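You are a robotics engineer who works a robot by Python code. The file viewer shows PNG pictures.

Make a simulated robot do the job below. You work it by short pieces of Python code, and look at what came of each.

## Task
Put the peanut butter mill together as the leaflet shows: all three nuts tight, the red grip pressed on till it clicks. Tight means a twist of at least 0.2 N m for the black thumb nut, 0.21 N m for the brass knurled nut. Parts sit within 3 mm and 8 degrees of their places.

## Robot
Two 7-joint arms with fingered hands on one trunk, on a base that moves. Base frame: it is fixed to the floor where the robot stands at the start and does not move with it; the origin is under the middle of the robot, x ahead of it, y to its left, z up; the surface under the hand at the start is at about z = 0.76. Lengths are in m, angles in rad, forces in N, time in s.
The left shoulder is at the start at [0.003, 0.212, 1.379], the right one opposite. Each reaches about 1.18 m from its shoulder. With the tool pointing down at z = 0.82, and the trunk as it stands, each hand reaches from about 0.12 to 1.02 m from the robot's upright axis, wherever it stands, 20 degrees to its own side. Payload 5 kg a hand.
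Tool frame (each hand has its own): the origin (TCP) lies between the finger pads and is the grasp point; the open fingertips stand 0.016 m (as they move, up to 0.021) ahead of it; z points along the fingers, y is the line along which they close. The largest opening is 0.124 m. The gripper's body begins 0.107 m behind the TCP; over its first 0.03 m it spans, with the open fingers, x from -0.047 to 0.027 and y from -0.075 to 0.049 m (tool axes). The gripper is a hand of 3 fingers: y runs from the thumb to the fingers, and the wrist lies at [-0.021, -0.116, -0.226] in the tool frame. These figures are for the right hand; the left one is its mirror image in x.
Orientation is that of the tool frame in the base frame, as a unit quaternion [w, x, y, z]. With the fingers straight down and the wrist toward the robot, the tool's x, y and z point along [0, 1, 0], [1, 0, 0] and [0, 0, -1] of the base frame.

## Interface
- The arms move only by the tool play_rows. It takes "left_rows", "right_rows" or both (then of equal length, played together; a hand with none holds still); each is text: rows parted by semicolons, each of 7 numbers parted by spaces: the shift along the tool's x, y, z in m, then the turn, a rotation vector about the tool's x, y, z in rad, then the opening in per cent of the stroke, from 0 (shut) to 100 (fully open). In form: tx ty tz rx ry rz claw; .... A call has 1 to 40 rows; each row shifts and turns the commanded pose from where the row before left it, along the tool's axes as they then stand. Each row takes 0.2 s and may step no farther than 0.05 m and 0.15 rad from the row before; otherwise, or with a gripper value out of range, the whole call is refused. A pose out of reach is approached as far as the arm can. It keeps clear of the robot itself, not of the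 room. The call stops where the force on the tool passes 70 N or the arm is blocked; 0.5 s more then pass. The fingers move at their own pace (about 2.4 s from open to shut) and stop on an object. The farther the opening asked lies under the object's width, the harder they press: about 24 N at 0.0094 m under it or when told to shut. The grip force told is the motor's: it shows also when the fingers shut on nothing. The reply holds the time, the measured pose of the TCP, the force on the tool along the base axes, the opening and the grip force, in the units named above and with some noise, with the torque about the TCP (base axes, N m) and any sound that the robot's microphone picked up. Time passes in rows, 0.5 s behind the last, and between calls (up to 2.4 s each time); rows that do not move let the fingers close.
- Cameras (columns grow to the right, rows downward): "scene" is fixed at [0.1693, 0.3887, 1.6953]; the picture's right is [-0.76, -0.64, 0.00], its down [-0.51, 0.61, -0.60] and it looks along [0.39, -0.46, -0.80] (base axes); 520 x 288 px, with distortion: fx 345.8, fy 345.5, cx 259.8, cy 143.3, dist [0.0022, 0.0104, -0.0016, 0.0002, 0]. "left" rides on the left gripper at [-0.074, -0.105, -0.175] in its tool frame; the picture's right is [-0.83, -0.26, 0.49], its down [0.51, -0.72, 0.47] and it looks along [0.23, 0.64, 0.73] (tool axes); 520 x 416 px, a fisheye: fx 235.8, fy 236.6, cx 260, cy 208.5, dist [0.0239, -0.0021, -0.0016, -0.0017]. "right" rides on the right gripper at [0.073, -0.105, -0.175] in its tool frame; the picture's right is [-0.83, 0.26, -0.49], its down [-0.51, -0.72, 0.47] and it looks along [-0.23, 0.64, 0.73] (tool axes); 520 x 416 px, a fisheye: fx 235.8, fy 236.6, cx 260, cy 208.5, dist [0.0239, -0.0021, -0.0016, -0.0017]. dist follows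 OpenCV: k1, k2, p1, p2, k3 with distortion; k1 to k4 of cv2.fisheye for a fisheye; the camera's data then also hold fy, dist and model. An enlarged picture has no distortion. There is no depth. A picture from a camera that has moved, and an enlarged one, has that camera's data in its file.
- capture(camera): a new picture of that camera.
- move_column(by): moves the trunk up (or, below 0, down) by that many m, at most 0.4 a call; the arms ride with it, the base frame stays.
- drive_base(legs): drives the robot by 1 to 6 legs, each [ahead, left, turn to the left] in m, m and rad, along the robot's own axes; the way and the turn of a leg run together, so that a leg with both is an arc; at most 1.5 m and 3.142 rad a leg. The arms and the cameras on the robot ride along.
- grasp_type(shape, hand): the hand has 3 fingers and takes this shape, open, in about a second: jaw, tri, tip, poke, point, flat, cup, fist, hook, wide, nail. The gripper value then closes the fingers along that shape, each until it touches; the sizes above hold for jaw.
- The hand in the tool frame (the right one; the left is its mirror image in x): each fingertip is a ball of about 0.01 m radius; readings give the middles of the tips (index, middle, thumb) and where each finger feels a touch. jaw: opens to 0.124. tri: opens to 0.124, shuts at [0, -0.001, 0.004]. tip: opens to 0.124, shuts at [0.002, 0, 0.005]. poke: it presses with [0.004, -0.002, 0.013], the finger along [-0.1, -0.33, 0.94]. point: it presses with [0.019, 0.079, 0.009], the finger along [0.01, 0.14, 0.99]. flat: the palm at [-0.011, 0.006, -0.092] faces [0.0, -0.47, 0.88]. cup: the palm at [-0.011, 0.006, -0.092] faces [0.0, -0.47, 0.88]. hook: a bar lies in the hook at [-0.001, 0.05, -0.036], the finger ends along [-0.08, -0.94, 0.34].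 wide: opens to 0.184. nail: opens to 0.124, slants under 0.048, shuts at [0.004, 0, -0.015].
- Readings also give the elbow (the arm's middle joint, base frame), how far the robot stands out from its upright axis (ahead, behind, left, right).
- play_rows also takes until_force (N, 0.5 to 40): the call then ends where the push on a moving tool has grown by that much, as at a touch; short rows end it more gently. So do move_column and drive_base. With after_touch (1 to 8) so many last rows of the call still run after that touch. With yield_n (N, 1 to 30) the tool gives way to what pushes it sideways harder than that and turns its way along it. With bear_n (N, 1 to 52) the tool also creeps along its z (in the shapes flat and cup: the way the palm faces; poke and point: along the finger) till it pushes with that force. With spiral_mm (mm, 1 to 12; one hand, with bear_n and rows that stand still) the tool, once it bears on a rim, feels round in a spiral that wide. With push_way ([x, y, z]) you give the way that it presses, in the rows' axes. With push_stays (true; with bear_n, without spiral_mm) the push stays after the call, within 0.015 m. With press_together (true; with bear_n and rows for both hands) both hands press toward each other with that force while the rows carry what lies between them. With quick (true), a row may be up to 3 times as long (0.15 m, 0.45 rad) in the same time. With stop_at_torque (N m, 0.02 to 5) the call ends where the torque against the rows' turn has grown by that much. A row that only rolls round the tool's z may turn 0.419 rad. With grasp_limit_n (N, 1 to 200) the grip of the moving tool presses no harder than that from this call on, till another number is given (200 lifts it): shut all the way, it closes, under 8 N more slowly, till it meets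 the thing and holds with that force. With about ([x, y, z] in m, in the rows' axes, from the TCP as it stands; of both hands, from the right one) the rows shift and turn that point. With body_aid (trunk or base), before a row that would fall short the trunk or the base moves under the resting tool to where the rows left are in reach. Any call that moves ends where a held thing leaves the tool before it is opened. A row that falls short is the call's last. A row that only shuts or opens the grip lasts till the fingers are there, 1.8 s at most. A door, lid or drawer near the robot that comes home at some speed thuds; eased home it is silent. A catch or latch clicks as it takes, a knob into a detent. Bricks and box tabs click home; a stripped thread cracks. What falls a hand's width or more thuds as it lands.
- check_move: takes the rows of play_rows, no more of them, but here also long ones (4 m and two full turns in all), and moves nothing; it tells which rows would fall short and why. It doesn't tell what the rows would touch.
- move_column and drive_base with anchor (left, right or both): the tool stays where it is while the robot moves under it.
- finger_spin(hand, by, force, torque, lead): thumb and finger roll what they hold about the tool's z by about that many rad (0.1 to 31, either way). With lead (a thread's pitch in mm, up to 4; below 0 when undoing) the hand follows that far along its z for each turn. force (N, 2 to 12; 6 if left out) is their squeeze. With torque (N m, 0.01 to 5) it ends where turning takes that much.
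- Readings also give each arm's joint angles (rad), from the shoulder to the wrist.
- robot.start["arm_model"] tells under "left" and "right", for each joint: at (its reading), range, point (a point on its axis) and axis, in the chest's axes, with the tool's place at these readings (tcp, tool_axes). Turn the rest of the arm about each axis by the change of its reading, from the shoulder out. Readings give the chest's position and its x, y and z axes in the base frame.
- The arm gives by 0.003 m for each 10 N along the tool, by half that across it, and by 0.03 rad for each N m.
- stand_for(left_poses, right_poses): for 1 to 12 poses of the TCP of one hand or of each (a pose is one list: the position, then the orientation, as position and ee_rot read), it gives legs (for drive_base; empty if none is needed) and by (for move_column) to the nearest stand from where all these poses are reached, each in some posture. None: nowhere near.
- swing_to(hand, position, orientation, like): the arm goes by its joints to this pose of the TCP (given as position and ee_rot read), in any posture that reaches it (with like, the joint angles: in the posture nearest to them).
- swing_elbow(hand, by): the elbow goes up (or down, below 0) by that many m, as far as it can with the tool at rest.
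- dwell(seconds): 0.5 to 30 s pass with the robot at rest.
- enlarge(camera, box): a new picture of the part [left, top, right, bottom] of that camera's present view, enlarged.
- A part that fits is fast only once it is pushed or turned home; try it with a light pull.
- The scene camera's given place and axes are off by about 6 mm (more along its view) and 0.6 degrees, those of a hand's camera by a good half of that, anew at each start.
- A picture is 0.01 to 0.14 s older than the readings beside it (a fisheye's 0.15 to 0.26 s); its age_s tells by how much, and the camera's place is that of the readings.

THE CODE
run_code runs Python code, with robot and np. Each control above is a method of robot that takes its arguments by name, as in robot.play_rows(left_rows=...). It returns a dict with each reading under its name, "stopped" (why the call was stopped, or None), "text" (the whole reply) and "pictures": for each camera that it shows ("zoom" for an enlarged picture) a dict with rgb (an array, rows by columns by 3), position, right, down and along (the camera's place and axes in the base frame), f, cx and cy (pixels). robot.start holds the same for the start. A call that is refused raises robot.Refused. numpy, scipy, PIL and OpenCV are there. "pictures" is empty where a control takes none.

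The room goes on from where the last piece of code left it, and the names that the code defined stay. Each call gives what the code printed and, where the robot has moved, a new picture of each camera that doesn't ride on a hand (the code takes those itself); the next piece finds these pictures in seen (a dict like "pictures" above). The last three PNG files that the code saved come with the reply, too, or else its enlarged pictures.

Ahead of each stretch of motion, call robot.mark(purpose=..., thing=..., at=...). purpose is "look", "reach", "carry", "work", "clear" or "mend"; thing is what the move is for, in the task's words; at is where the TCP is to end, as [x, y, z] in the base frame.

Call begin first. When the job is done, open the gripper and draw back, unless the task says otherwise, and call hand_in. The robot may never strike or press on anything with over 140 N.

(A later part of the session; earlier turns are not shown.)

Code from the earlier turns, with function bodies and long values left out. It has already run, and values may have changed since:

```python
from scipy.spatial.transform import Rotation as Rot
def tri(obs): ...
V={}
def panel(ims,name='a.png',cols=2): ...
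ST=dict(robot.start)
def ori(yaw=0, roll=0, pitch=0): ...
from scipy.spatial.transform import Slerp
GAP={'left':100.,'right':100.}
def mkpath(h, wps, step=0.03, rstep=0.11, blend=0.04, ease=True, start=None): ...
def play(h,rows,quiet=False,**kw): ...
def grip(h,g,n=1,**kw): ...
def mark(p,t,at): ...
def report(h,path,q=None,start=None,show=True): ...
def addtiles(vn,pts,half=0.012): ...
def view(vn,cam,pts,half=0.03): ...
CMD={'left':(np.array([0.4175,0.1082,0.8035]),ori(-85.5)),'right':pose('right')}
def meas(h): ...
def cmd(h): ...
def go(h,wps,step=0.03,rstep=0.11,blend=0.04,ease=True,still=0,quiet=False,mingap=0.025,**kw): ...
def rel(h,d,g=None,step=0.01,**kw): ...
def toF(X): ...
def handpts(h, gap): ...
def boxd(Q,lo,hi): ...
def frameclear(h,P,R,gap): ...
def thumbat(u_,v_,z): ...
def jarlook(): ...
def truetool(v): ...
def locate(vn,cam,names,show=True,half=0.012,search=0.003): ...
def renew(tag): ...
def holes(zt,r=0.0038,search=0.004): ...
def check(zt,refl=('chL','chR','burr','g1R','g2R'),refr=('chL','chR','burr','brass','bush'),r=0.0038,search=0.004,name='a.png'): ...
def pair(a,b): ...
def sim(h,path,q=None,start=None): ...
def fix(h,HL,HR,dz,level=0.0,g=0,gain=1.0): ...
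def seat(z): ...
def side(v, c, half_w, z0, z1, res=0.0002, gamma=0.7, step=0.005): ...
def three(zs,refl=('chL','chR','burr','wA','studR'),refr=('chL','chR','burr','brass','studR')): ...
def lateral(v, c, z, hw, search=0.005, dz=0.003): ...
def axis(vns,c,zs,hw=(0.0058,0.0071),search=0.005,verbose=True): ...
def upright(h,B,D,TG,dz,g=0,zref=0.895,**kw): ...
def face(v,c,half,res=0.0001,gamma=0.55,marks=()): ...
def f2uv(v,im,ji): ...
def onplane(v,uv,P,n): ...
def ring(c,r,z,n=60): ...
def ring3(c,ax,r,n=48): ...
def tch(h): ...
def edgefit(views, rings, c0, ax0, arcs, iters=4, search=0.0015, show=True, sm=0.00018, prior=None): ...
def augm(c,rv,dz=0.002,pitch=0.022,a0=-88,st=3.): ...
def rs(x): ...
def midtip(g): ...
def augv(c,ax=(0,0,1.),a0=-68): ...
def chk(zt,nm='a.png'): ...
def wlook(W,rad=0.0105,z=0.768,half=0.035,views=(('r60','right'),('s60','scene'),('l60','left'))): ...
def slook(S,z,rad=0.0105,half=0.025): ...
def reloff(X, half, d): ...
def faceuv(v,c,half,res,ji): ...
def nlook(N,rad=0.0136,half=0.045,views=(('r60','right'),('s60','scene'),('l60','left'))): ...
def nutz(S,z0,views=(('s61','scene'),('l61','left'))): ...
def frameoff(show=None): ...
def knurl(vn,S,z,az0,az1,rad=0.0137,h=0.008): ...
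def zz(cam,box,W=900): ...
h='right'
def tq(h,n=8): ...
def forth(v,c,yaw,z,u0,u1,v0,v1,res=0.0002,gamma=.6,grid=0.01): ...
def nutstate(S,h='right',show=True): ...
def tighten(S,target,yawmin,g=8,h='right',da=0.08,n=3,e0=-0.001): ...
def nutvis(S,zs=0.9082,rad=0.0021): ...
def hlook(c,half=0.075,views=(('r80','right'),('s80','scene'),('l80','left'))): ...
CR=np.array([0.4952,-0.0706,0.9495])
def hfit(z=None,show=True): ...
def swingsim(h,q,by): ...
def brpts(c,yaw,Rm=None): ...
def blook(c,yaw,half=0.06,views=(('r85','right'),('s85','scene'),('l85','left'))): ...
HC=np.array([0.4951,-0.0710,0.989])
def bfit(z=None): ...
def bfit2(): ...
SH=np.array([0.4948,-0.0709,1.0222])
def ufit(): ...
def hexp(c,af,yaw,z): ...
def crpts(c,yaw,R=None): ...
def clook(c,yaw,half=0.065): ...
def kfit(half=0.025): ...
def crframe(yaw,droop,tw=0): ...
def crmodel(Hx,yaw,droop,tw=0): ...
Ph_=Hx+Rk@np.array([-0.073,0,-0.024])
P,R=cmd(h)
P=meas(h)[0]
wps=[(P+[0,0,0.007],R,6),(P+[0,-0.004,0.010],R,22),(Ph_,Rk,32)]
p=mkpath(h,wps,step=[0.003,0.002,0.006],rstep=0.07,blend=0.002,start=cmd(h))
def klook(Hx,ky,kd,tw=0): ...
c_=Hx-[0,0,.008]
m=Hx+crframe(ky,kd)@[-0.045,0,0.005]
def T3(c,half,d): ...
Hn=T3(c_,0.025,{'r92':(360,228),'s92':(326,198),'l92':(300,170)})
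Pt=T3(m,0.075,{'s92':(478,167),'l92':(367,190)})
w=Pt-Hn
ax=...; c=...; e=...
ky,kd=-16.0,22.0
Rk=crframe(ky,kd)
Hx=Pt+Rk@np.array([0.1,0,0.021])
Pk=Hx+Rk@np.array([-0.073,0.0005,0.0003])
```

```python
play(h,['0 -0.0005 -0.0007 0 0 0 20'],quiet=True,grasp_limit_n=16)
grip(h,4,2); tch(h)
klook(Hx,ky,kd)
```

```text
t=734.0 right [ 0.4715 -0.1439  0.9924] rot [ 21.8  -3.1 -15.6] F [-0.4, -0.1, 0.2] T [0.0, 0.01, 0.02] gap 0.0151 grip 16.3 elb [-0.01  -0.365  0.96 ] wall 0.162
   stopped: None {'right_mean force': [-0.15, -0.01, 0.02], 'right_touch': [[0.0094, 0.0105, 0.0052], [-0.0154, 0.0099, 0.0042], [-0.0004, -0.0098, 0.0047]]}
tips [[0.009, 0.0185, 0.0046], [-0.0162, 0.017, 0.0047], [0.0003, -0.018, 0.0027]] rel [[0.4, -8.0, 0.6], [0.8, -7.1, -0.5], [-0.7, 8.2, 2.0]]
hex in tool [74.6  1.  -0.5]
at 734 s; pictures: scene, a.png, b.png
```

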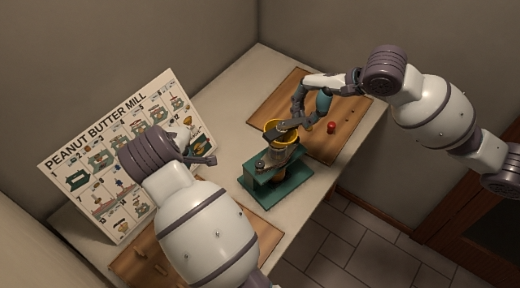

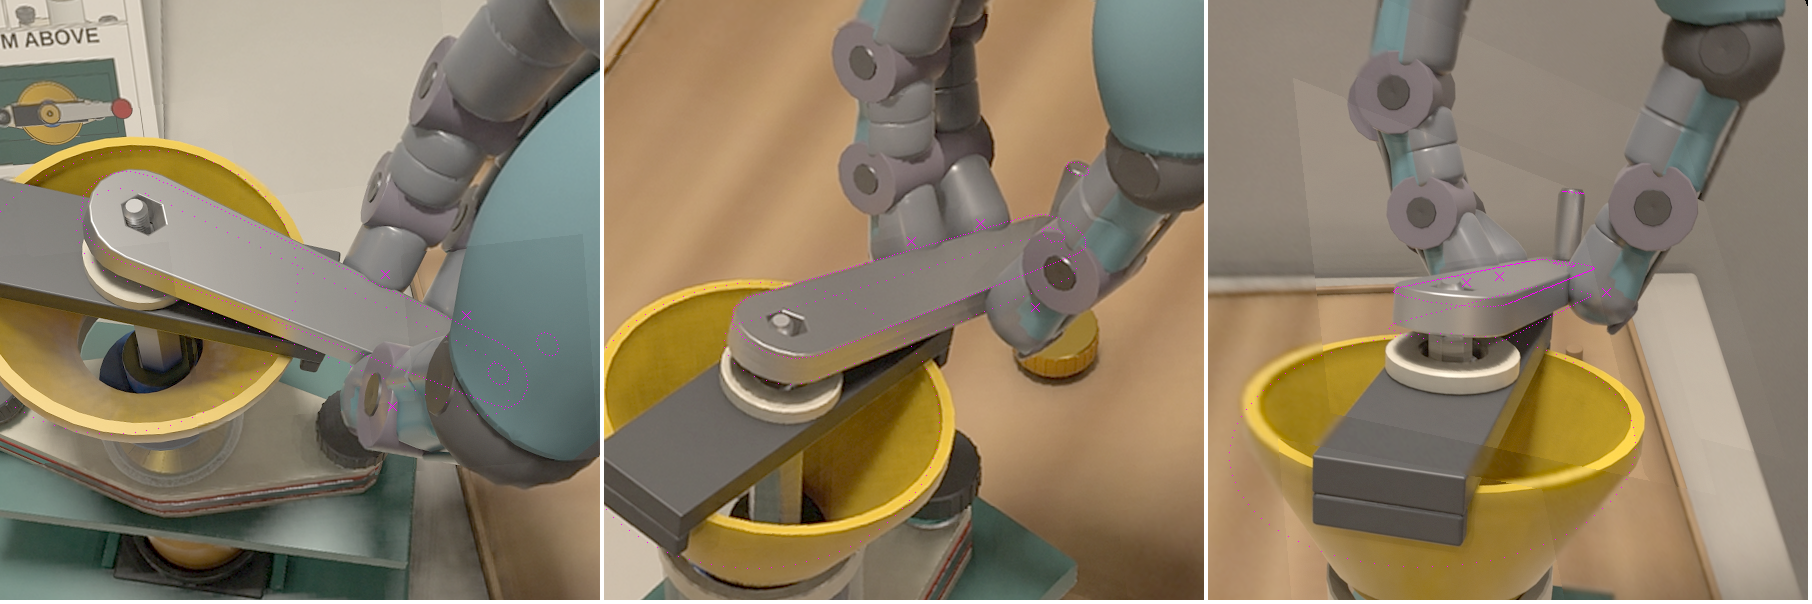

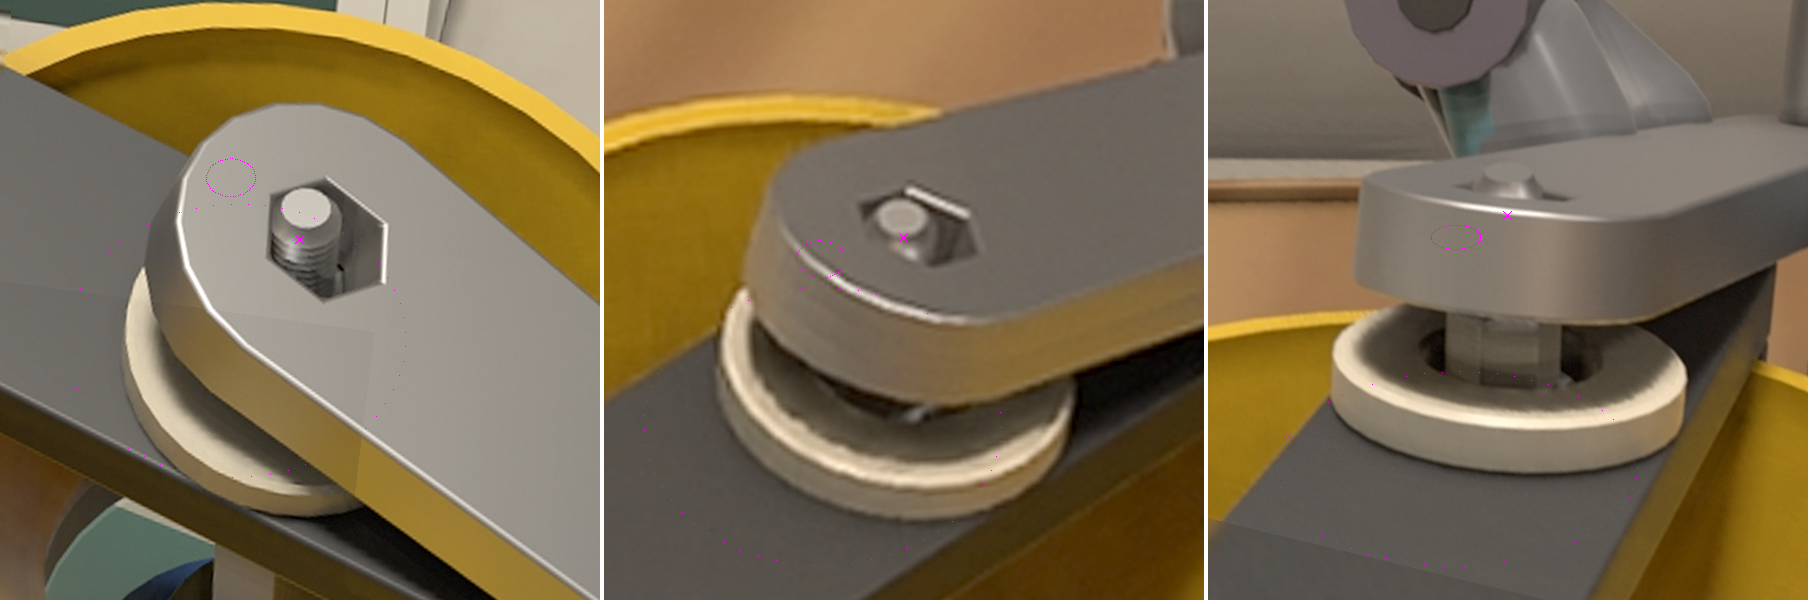

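```python
Pm,Rm=meas(h); CMD[h]=(Pm,ori(-15.7,21.9)); print(Rot.from_matrix(Rm@CMD[h][1].T).as_rotvec(degrees=True).round(2))
A0=np.array([0.4914,-0.0786,1.0172]); KM=cmd(h)[1].T@(A0-Pm); print(KM.round(4))
A1=np.array([SH[0],SH[1],1.0178]); wps=[]
for t in np.linspace(0,1,7)[1:]:
    R=ori(-15.7-2.5*t,21.9*(1-t)-0.5*t); wps.append((A0+(A1-A0)*t-R@KM,R,4))
go(h,wps,step=0.004,rstep=0.035,blend=0.0,still=3); tch(h)
KO=KM-[0,0,0.004]; SY=-18.5; kfit()
def hopfit(c0=(0.495,-0.071,0.989),ax0=(0,0,1),sv='s91',lv='l91'):
    addtiles(sv,[HC+[0.035,0,0],HC+[-0.03,0.02,0],CR+[0,0.02,0]],0.025); addtiles(lv,[HC+[0.035,0,0],HC+[-0.035,0,0],CR+[0,0.02,0]],0.025)
    c,ax,e,ims=edgefit([sv,lv],[(0,0.042),(0,0.045)],c0,ax0,{(sv,0):[(10,50),(125,220)],(lv,0):[(0,50),(120,230),(320,360)],(sv,1):[(10,50),(125,220)],(lv,1):[(0,50),(120,230),(320,360)]},search=0.003,iters=6)
    print('hopper',c.round(4),np.degrees(ax[:2]).round(1),round(e,3)); panel(ims+[face(V[lv],CR+[0,0.015,0.0],0.04,res=0.08/450)],'c.png',3)
hopfit()
```

```text
[-0.01 -0.08 -0.13]
[0.0726 0.0015 0.0024]
t=737.3 right [ 0.4708 -0.1392  1.0221] rot [ -0.1  -0.1 -18.2] F [-0.6, 0.2, -2.4] T [-0.04, -0.03, 0.03] gap 0.0151 grip 15.6 elb [ 0.067 -0.355  0.999] wall 0.175
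   stopped: None {'right_mean force': [-0.14, 0.03, -1.52], 'right_touch': [[0.0089, 0.0115, 0.0046], [-0.0158, 0.0097, 0.0052], [0.0001, -0.0101, 0.0047]]}
   meas-cmd mm [0.1 0.2 1.2] deg [ 0.38 -0.22 -0.03]
tips [[0.009, 0.0185, 0.0046], [-0.0173, 0.0172, 0.0046], [0.0003, -0.018, 0.0027]] rel [[-0.1, -7.0, 0.0], [1.5, -7.5, 0.6], [-0.2, 7.9, 2.0]]
hex by reading - axis [0.1 0.2 1.4]
hopper [ 0.4956 -0.0714  0.989 ] [0.  1.6] 0.056
at 737 s; pictures: scene, a.png, b.png, c.png
```

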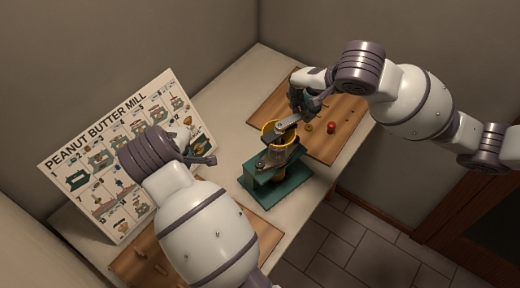

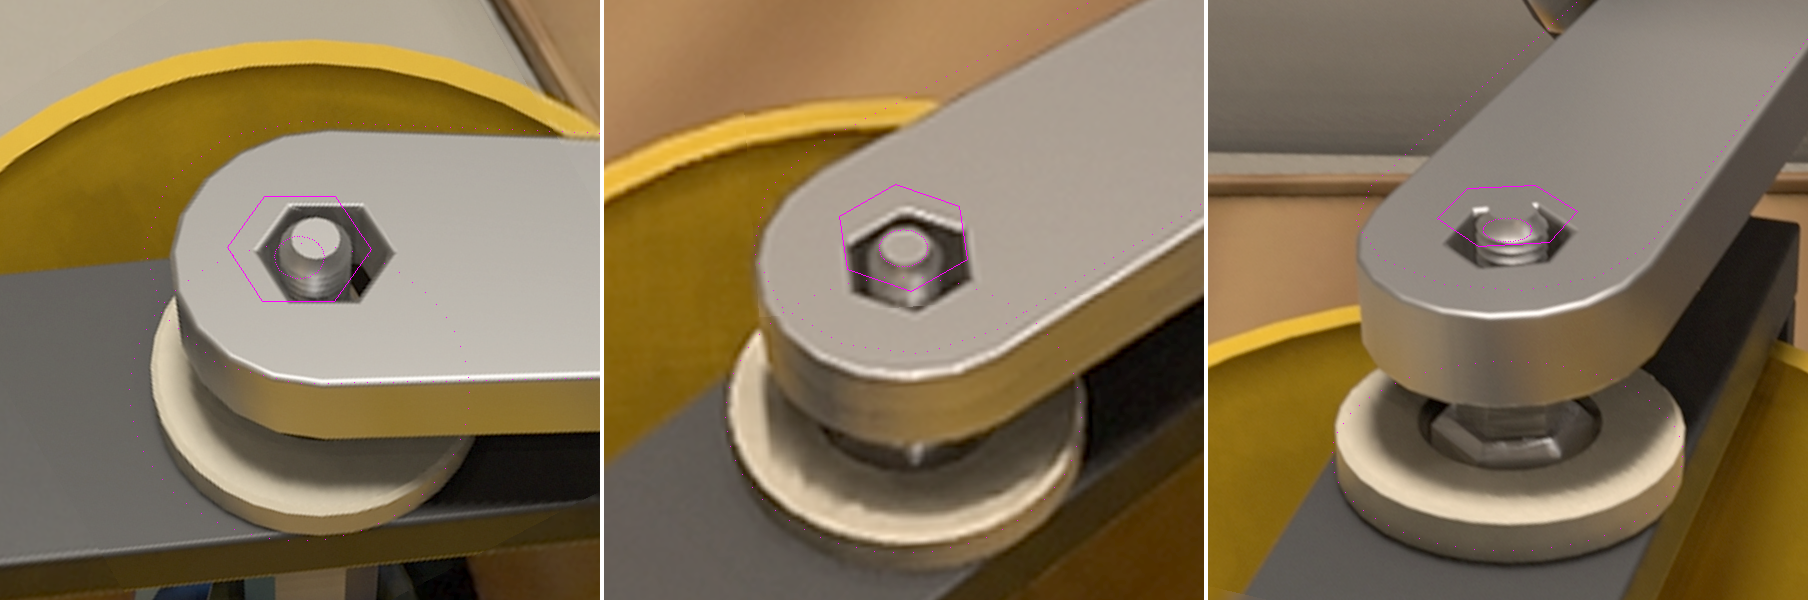

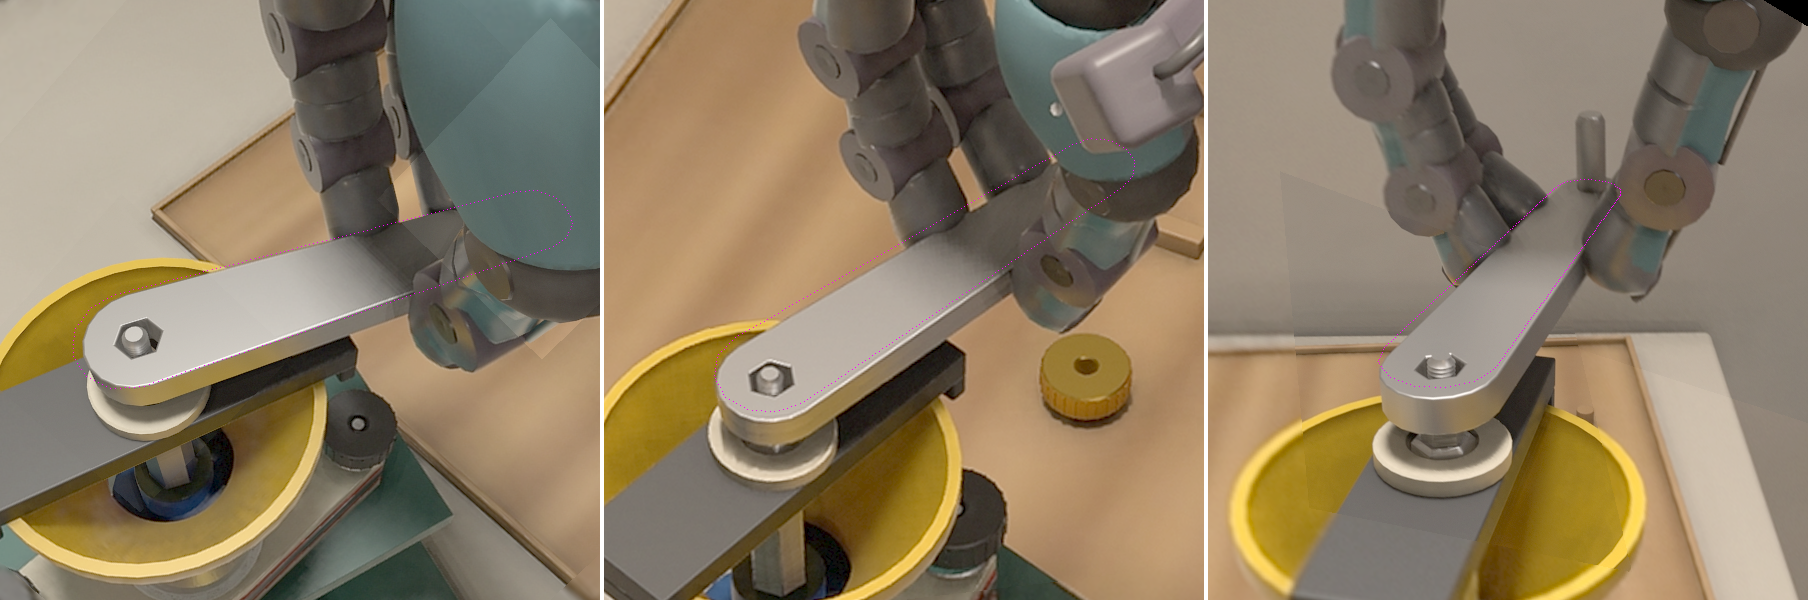

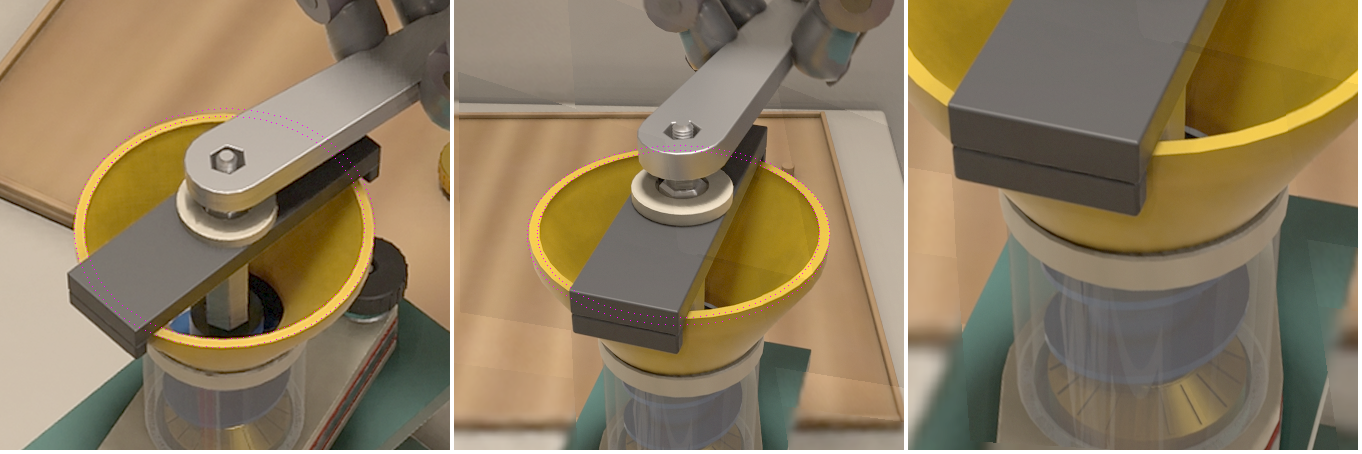

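```python
mark('carry','crank',[0.471,-0.139,1.010])
P,R=cmd(h)
go(h,[(P+[0,0.0008,0],R,4),(P+[0,0.0008,-0.003],R,4)],step=0.0008,blend=0,ease=False,still=3); tch(h)
kfit()
```

```text
t=739.1 right [ 0.4713 -0.138   1.0184] rot [ -0.1  -0.1 -18.2] F [-0.2, -0.4, -1.5] T [-0.06, 0.01, 0.03] gap 0.0146 grip 16.2 elb [ 0.066 -0.354  1.   ] wall 0.176
   stopped: None {'right_mean force': [-0.01, 0.05, -1.52], 'right_touch': [[0.0069, 0.0114, 0.0051], [-0.0153, 0.0098, 0.0052], [0.0002, -0.0101, 0.0033]]}
   meas-cmd mm [0.6 0.6 0.5] deg [ 0.38 -0.22 -0.03]
tips [[0.0079, 0.018, 0.005], [-0.0146, 0.0162, 0.0048], [0.0003, -0.018, 0.0027]] rel [[-1.0, -6.6, 0.1], [-0.7, -6.4, 0.4], [-0.1, 7.9, 0.6]]
hex by reading - axis [ 0.6  1.4 -2.3]
at 739 s; pictures: scene, a.png, b.png
```

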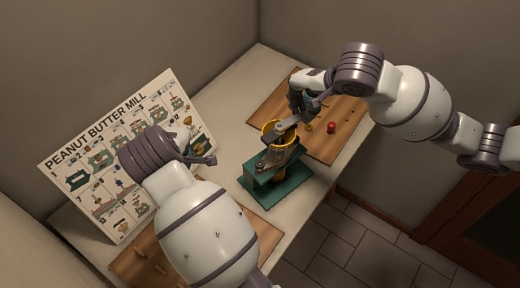

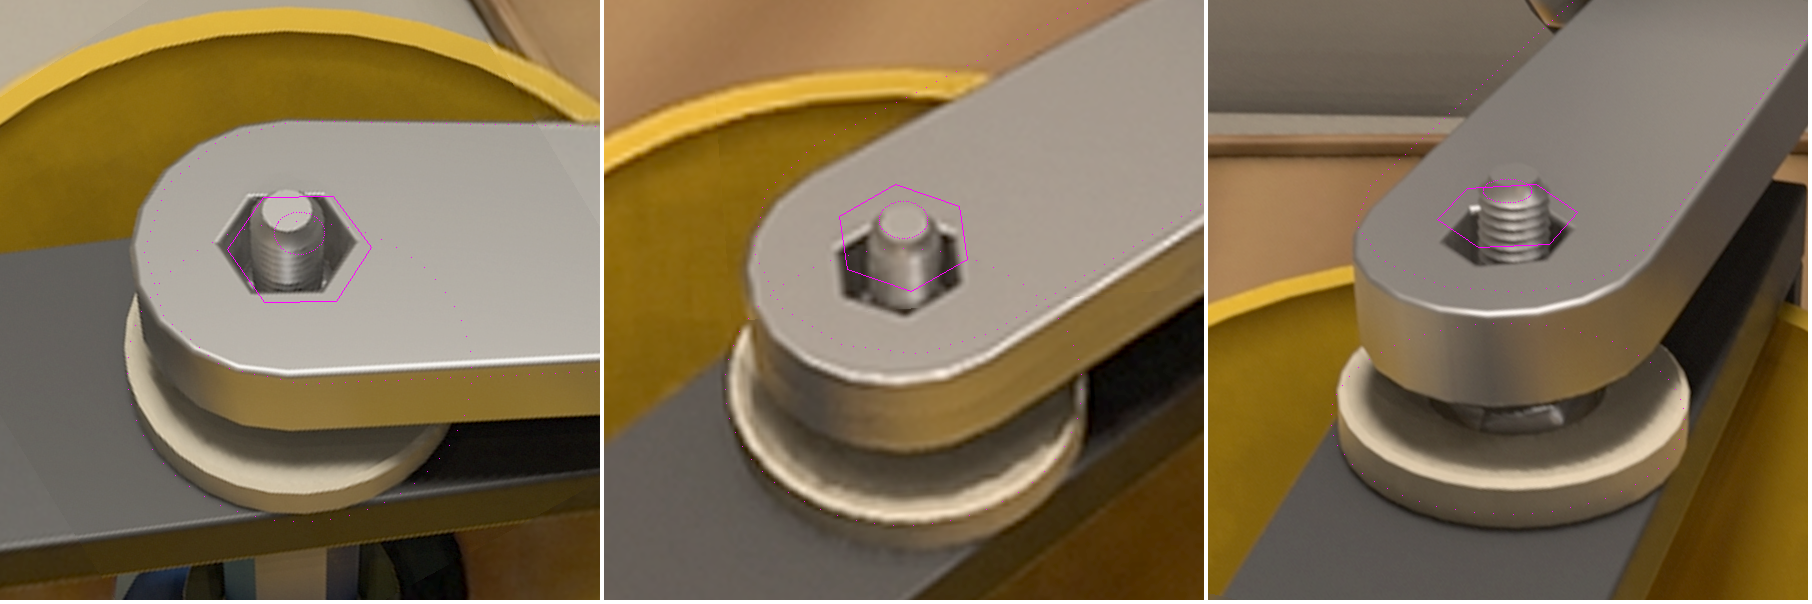

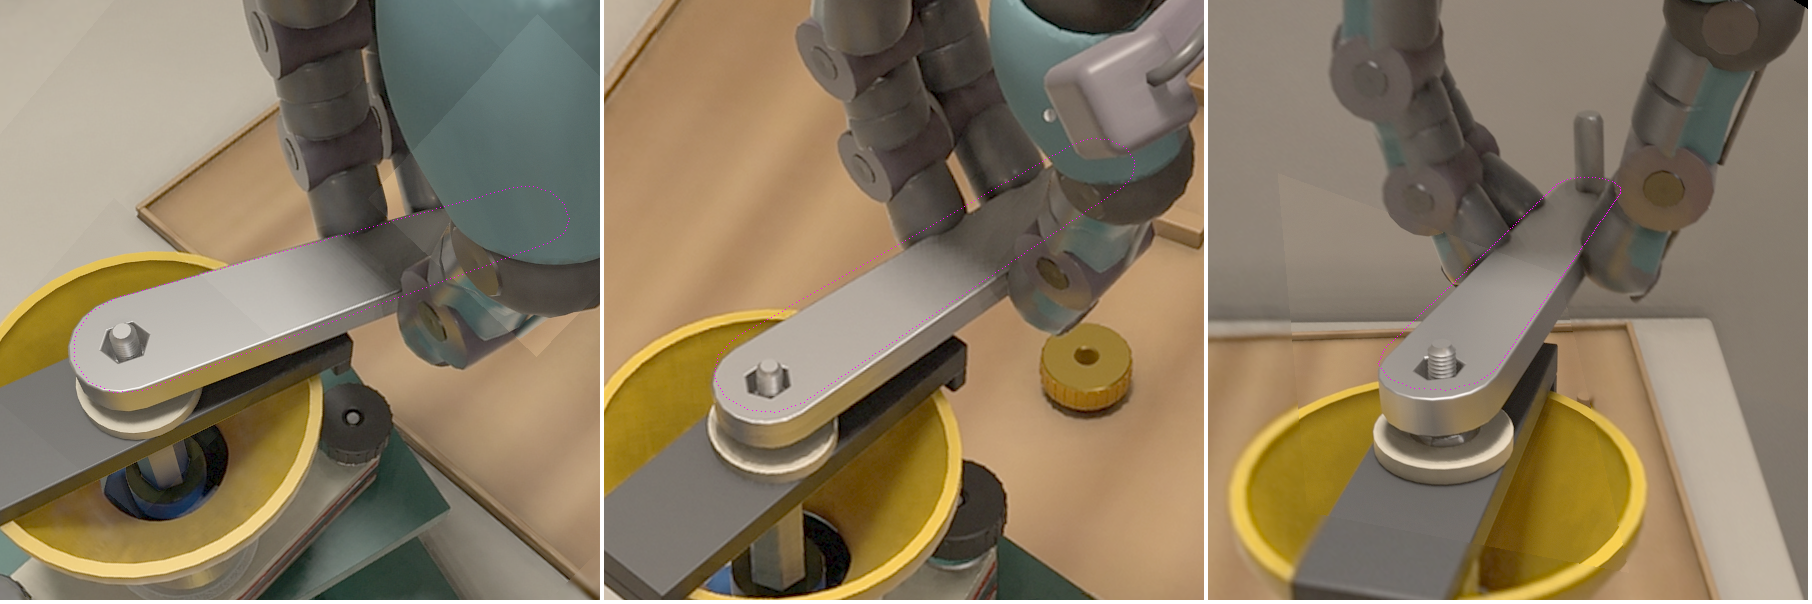

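```python
rel(h,[-0.0002,0,-0.0055],step=0.001,ease=False,still=3,until_force=2); tch(h)
kfit()
```

```text
t=741.1 right [ 0.4711 -0.1385  1.0134] rot [ -0.1  -0.1 -18.2] F [0.6, -0.3, -2.2] T [0.0, 0.02, 0.0] gap 0.0146 grip 16.1 elb [ 0.062 -0.354  1.   ] wall 0.175
   stopped: None {'right_mean force': [-0.01, 0.09, -1.53], 'right_touch': [[0.0078, 0.0113, 0.0048], [-0.0148, 0.0087, 0.005], [0.0001, -0.0102, 0.0037]]}
   meas-cmd mm [0.6 0.1 1. ] deg [ 0.38 -0.22 -0.03]
tips [[0.0079, 0.018, 0.005], [-0.0146, 0.0162, 0.0048], [0.0003, -0.018, 0.0027]] rel [[-0.1, -6.7, -0.2], [-0.2, -7.5, 0.2], [-0.2, 7.8, 1.0]]
hex by reading - axis [ 0.4  0.9 -7.3]
at 741 s; pictures: scene, a.png, b.png
```

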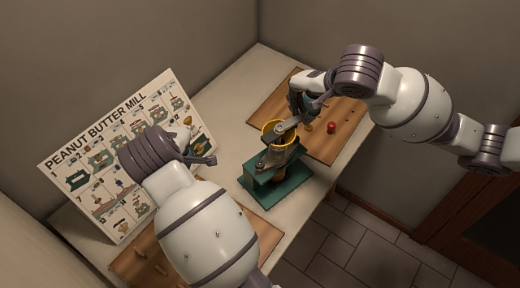

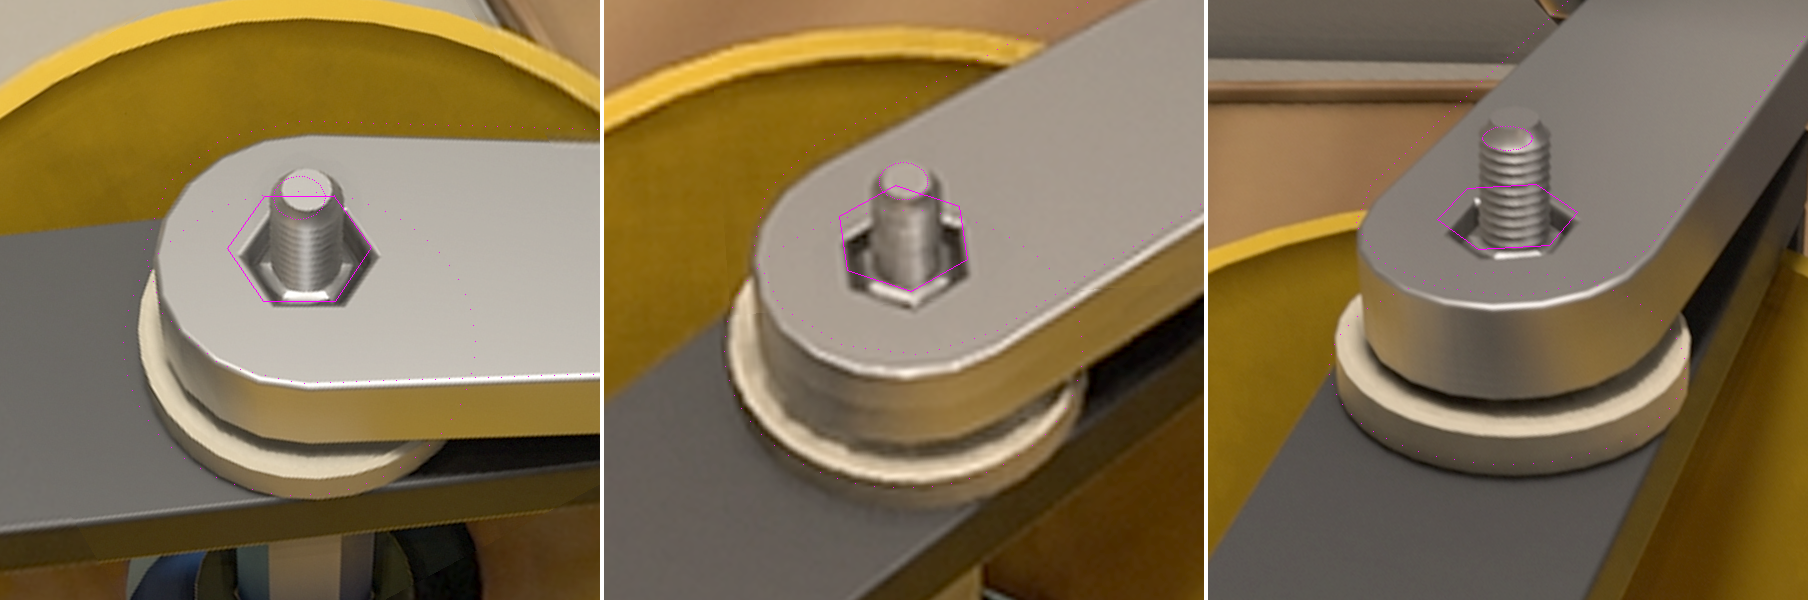

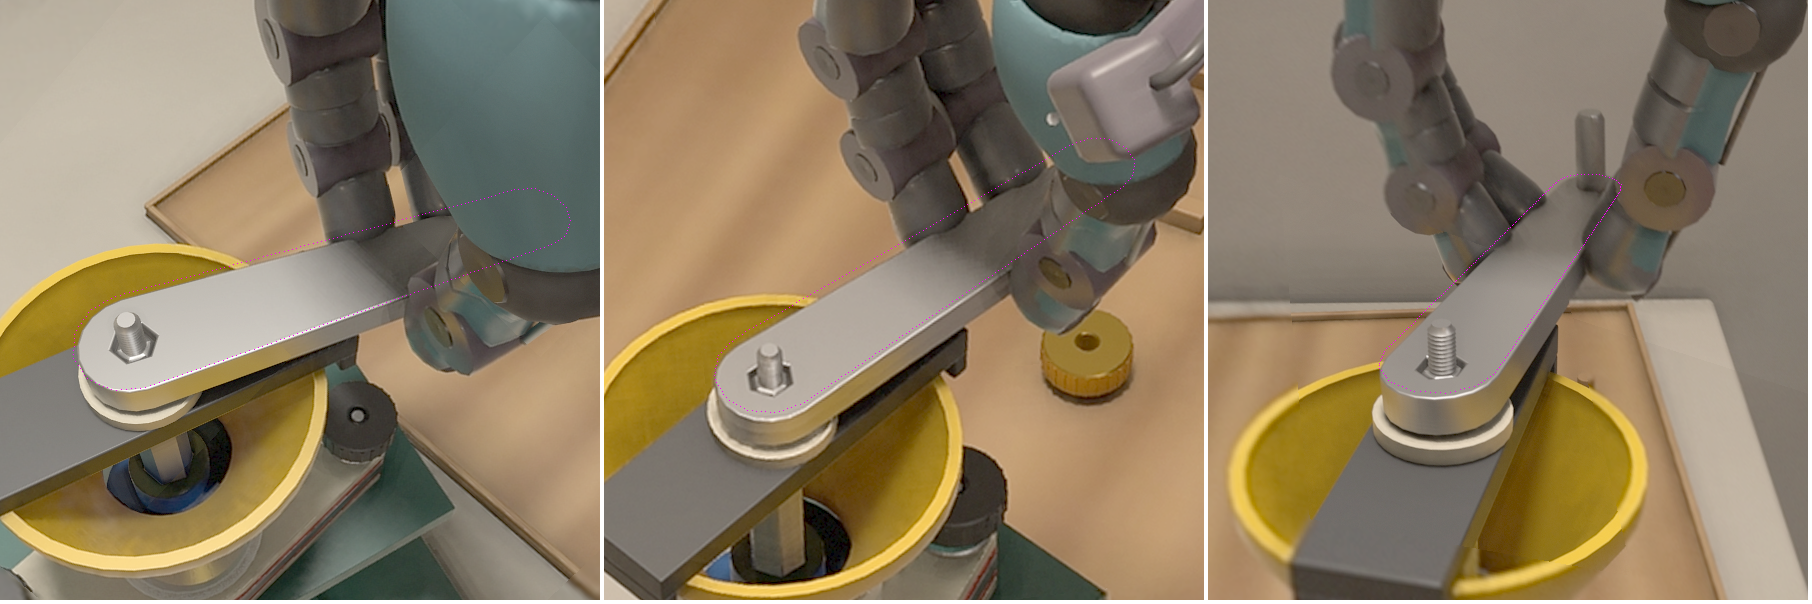

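```python
rel(h,[0,0,-0.002],step=0.001,ease=False,still=4); tch(h)
kfit()
```

```text
t=742.6 right [ 0.471  -0.1396  1.0123] rot [ -0.1  -0.1 -18.2] F [0.7, 0.1, -1.2] T [0.01, 0.0, 0.01] gap 0.0148 grip 16.2 elb [ 0.063 -0.354  0.997] wall 0.175
   stopped: None {'right_mean force': [0.21, 0.24, -0.92], 'right_touch': [[0.0073, 0.0113, 0.0048], [-0.0154, 0.0093, 0.0045], [-0.0002, -0.0101, 0.0039]]}
   meas-cmd mm [ 0.5 -1.   1.9] deg [ 0.38 -0.22 -0.03]
tips [[0.0079, 0.018, 0.005], [-0.0146, 0.0162, 0.0048], [0.0003, -0.018, 0.0027]] rel [[-0.6, -6.7, -0.2], [-0.8, -6.9, -0.3], [-0.5, 7.9, 1.2]]
hex by reading - axis [ 0.3 -0.2 -8.4]
at 743 s; pictures: scene, a.png, b.png
```

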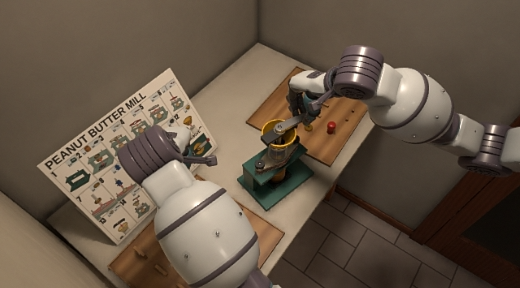

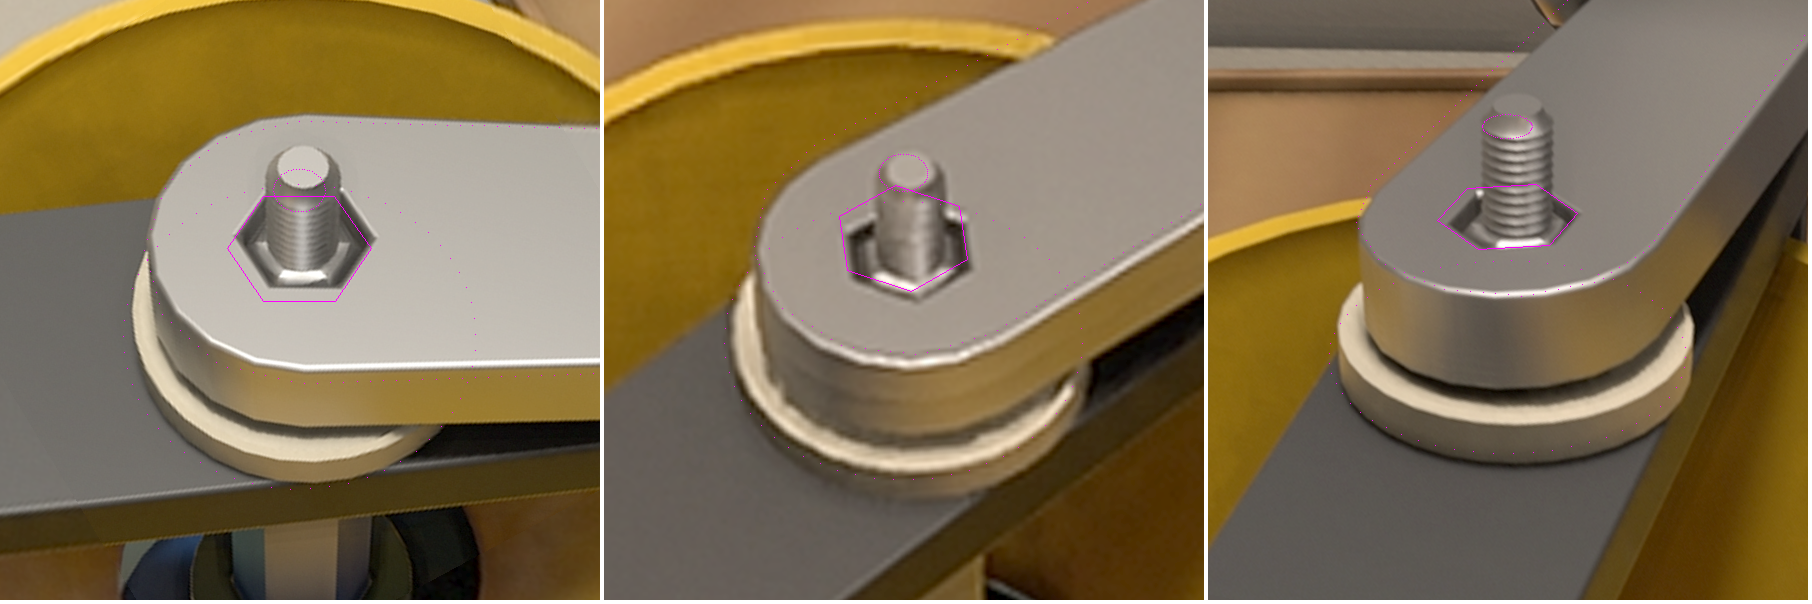

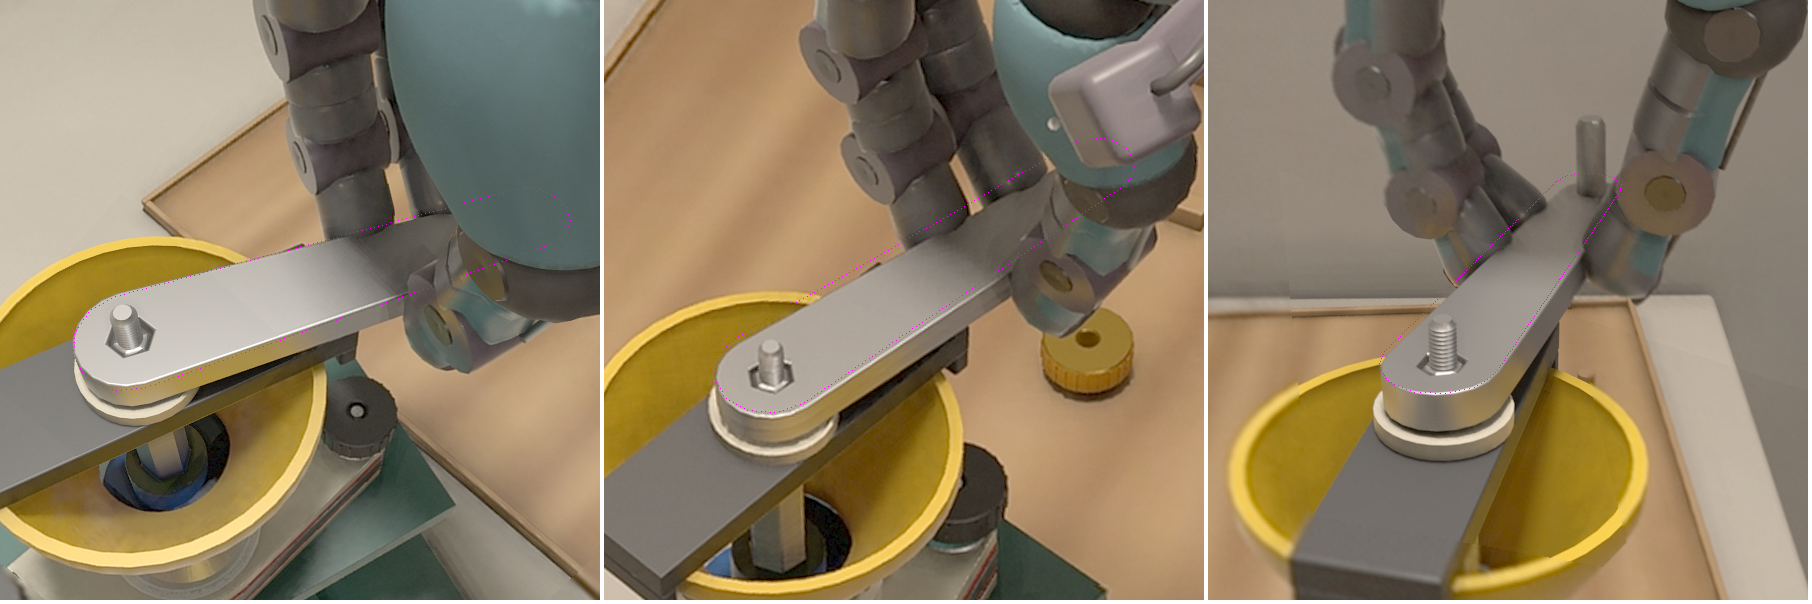

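```python
def crankto(yaw,droop,d=(0,0,0),n=3,**kw):
    P,R=cmd(h); A=P+R@KM; wps=[]
    R2=ori(yaw,droop); sl=Slerp([0,1],Rot.from_matrix([R,R2]))
    for t in np.linspace(0,1,n+1)[1:]:
        Rt=sl(t).as_matrix(); wps.append((A+np.array(d)*t-Rt@KM,Rt,GAP[h]))
    return go(h,wps,step=0.003,rstep=0.025,blend=0,ease=False,**kw)
crankto(-18.2,2.5,still=4); tch(h)
kfit(); hopfit()
```

```text
t=744.1 right [ 0.4709 -0.1385  1.0089] rot [  2.7  -0.2 -18.3] F [0.0, 0.2, 0.2] T [0.0, -0.01, -0.01] gap 0.0133 grip 15.9 elb [ 0.056 -0.357  0.992] wall 0.172
   stopped: None {'right_mean force': [0.11, 0.01, -0.34], 'right_touch': [[0.0079, 0.0103, 0.0053], [-0.0147, 0.0093, 0.0047], [0.0005, -0.0095, 0.0033]]}
   meas-cmd mm [0.4 0.1 2.3] deg [ 0.23  0.12 -0.12]
tips [[0.0079, 0.018, 0.005], [-0.0162, 0.0169, 0.0054], [-0.0009, -0.0182, 0.0038]] rel [[0.0, -7.7, 0.3], [1.5, -7.6, -0.7], [1.4, 8.7, -0.5]]
hex by reading - axis [ 0.3  0.7 -8.4]
hopper [ 0.4955 -0.0736  0.9889] [-0.1  0. ] 0.062
at 744 s; pictures: scene, a.png, b.png, c.png
```

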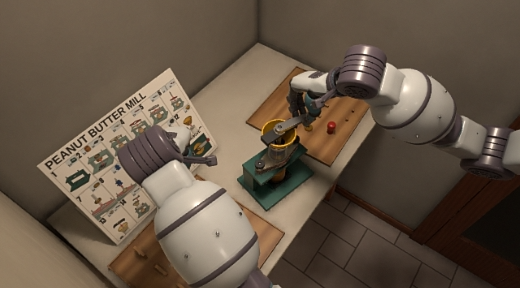

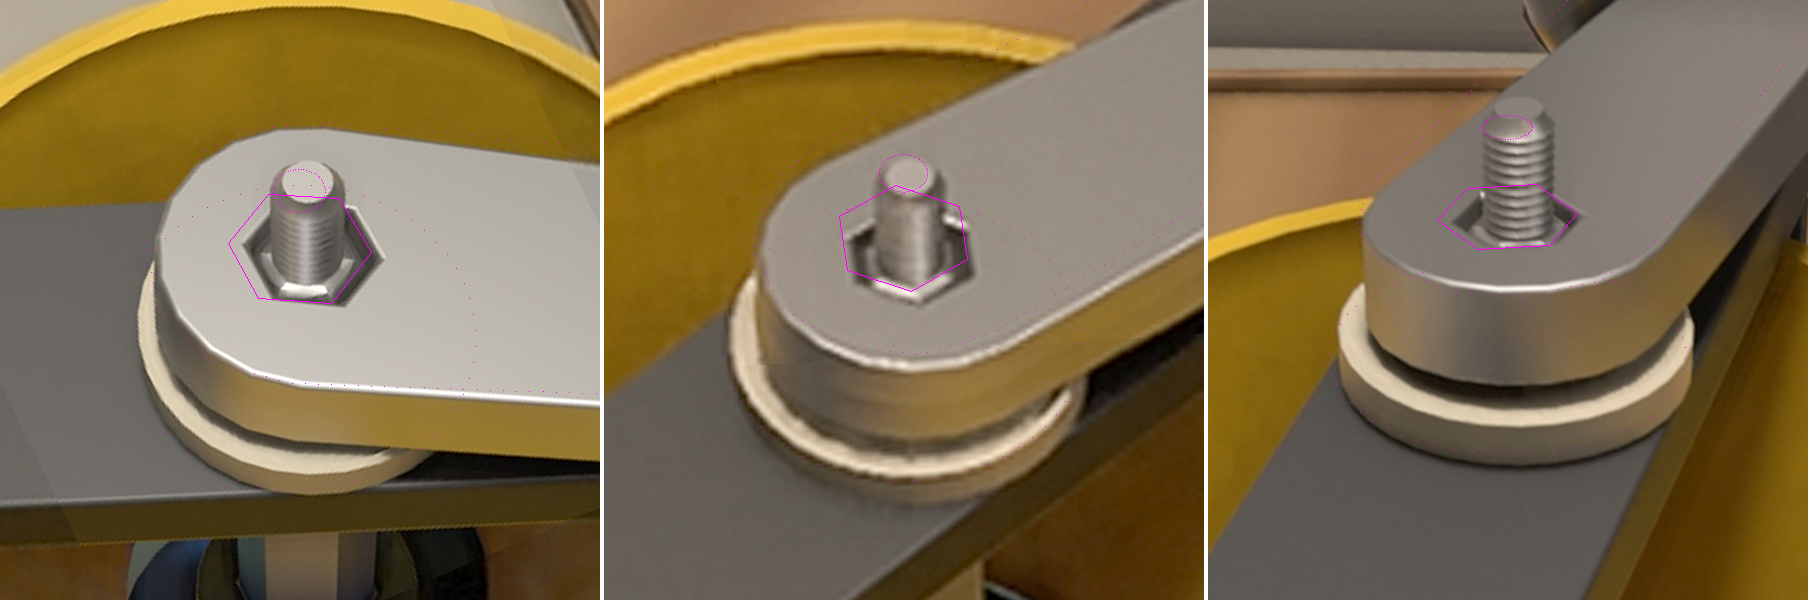

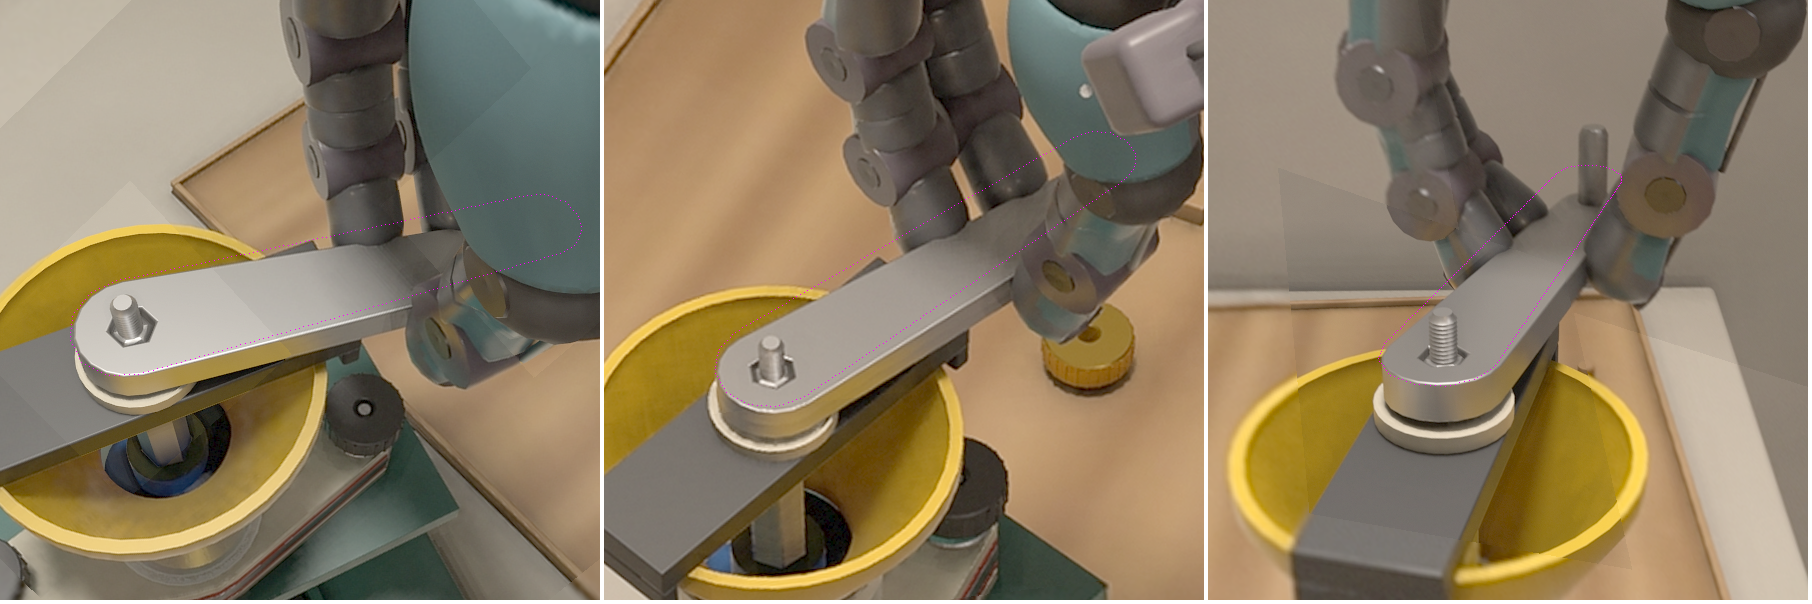

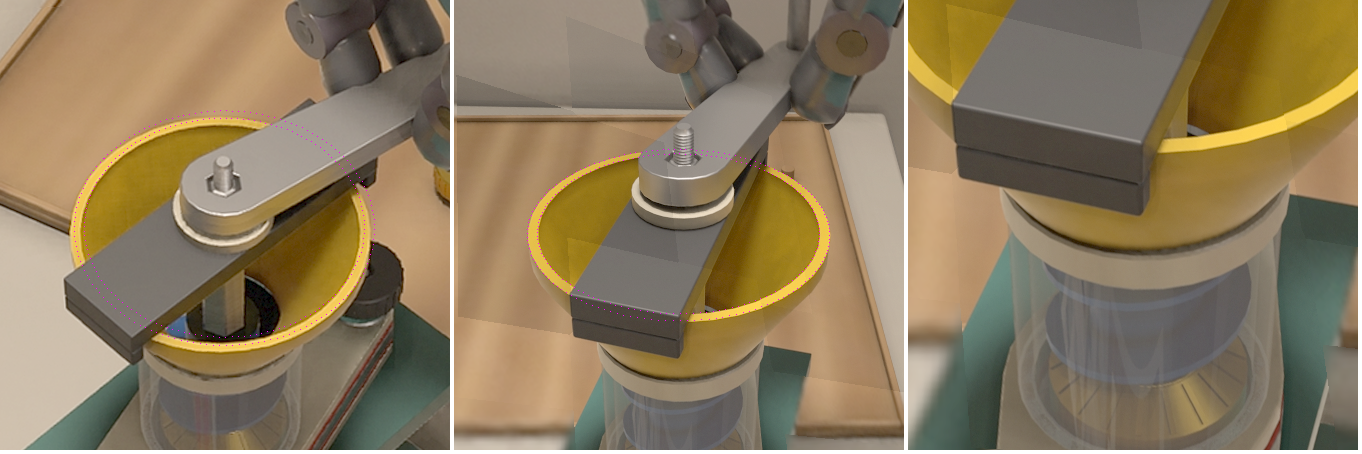

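```python
mark('clear','crank',[0.471,-0.139,1.05])
grip(h,24,2); tch(h)
kfit(); hopfit()
```

```text
t=745.7 right [ 0.4709 -0.1386  1.0089] rot [  2.7  -0.2 -18.3] F [-0.5, -0.1, -0.2] T [-0.01, 0.01, -0.02] gap 0.0272 grip 0.0 elb [ 0.056 -0.357  0.992] wall 0.172
   stopped: None {'right_mean force': [0.12, -0.06, 0.02]}
no touch
hex by reading - axis [ 0.3  0.6 -8.4]
hopper [ 0.4942 -0.0746  0.9881] [-3.   3.3] 0.071
at 746 s; pictures: scene, a.png, b.png, c.png
```

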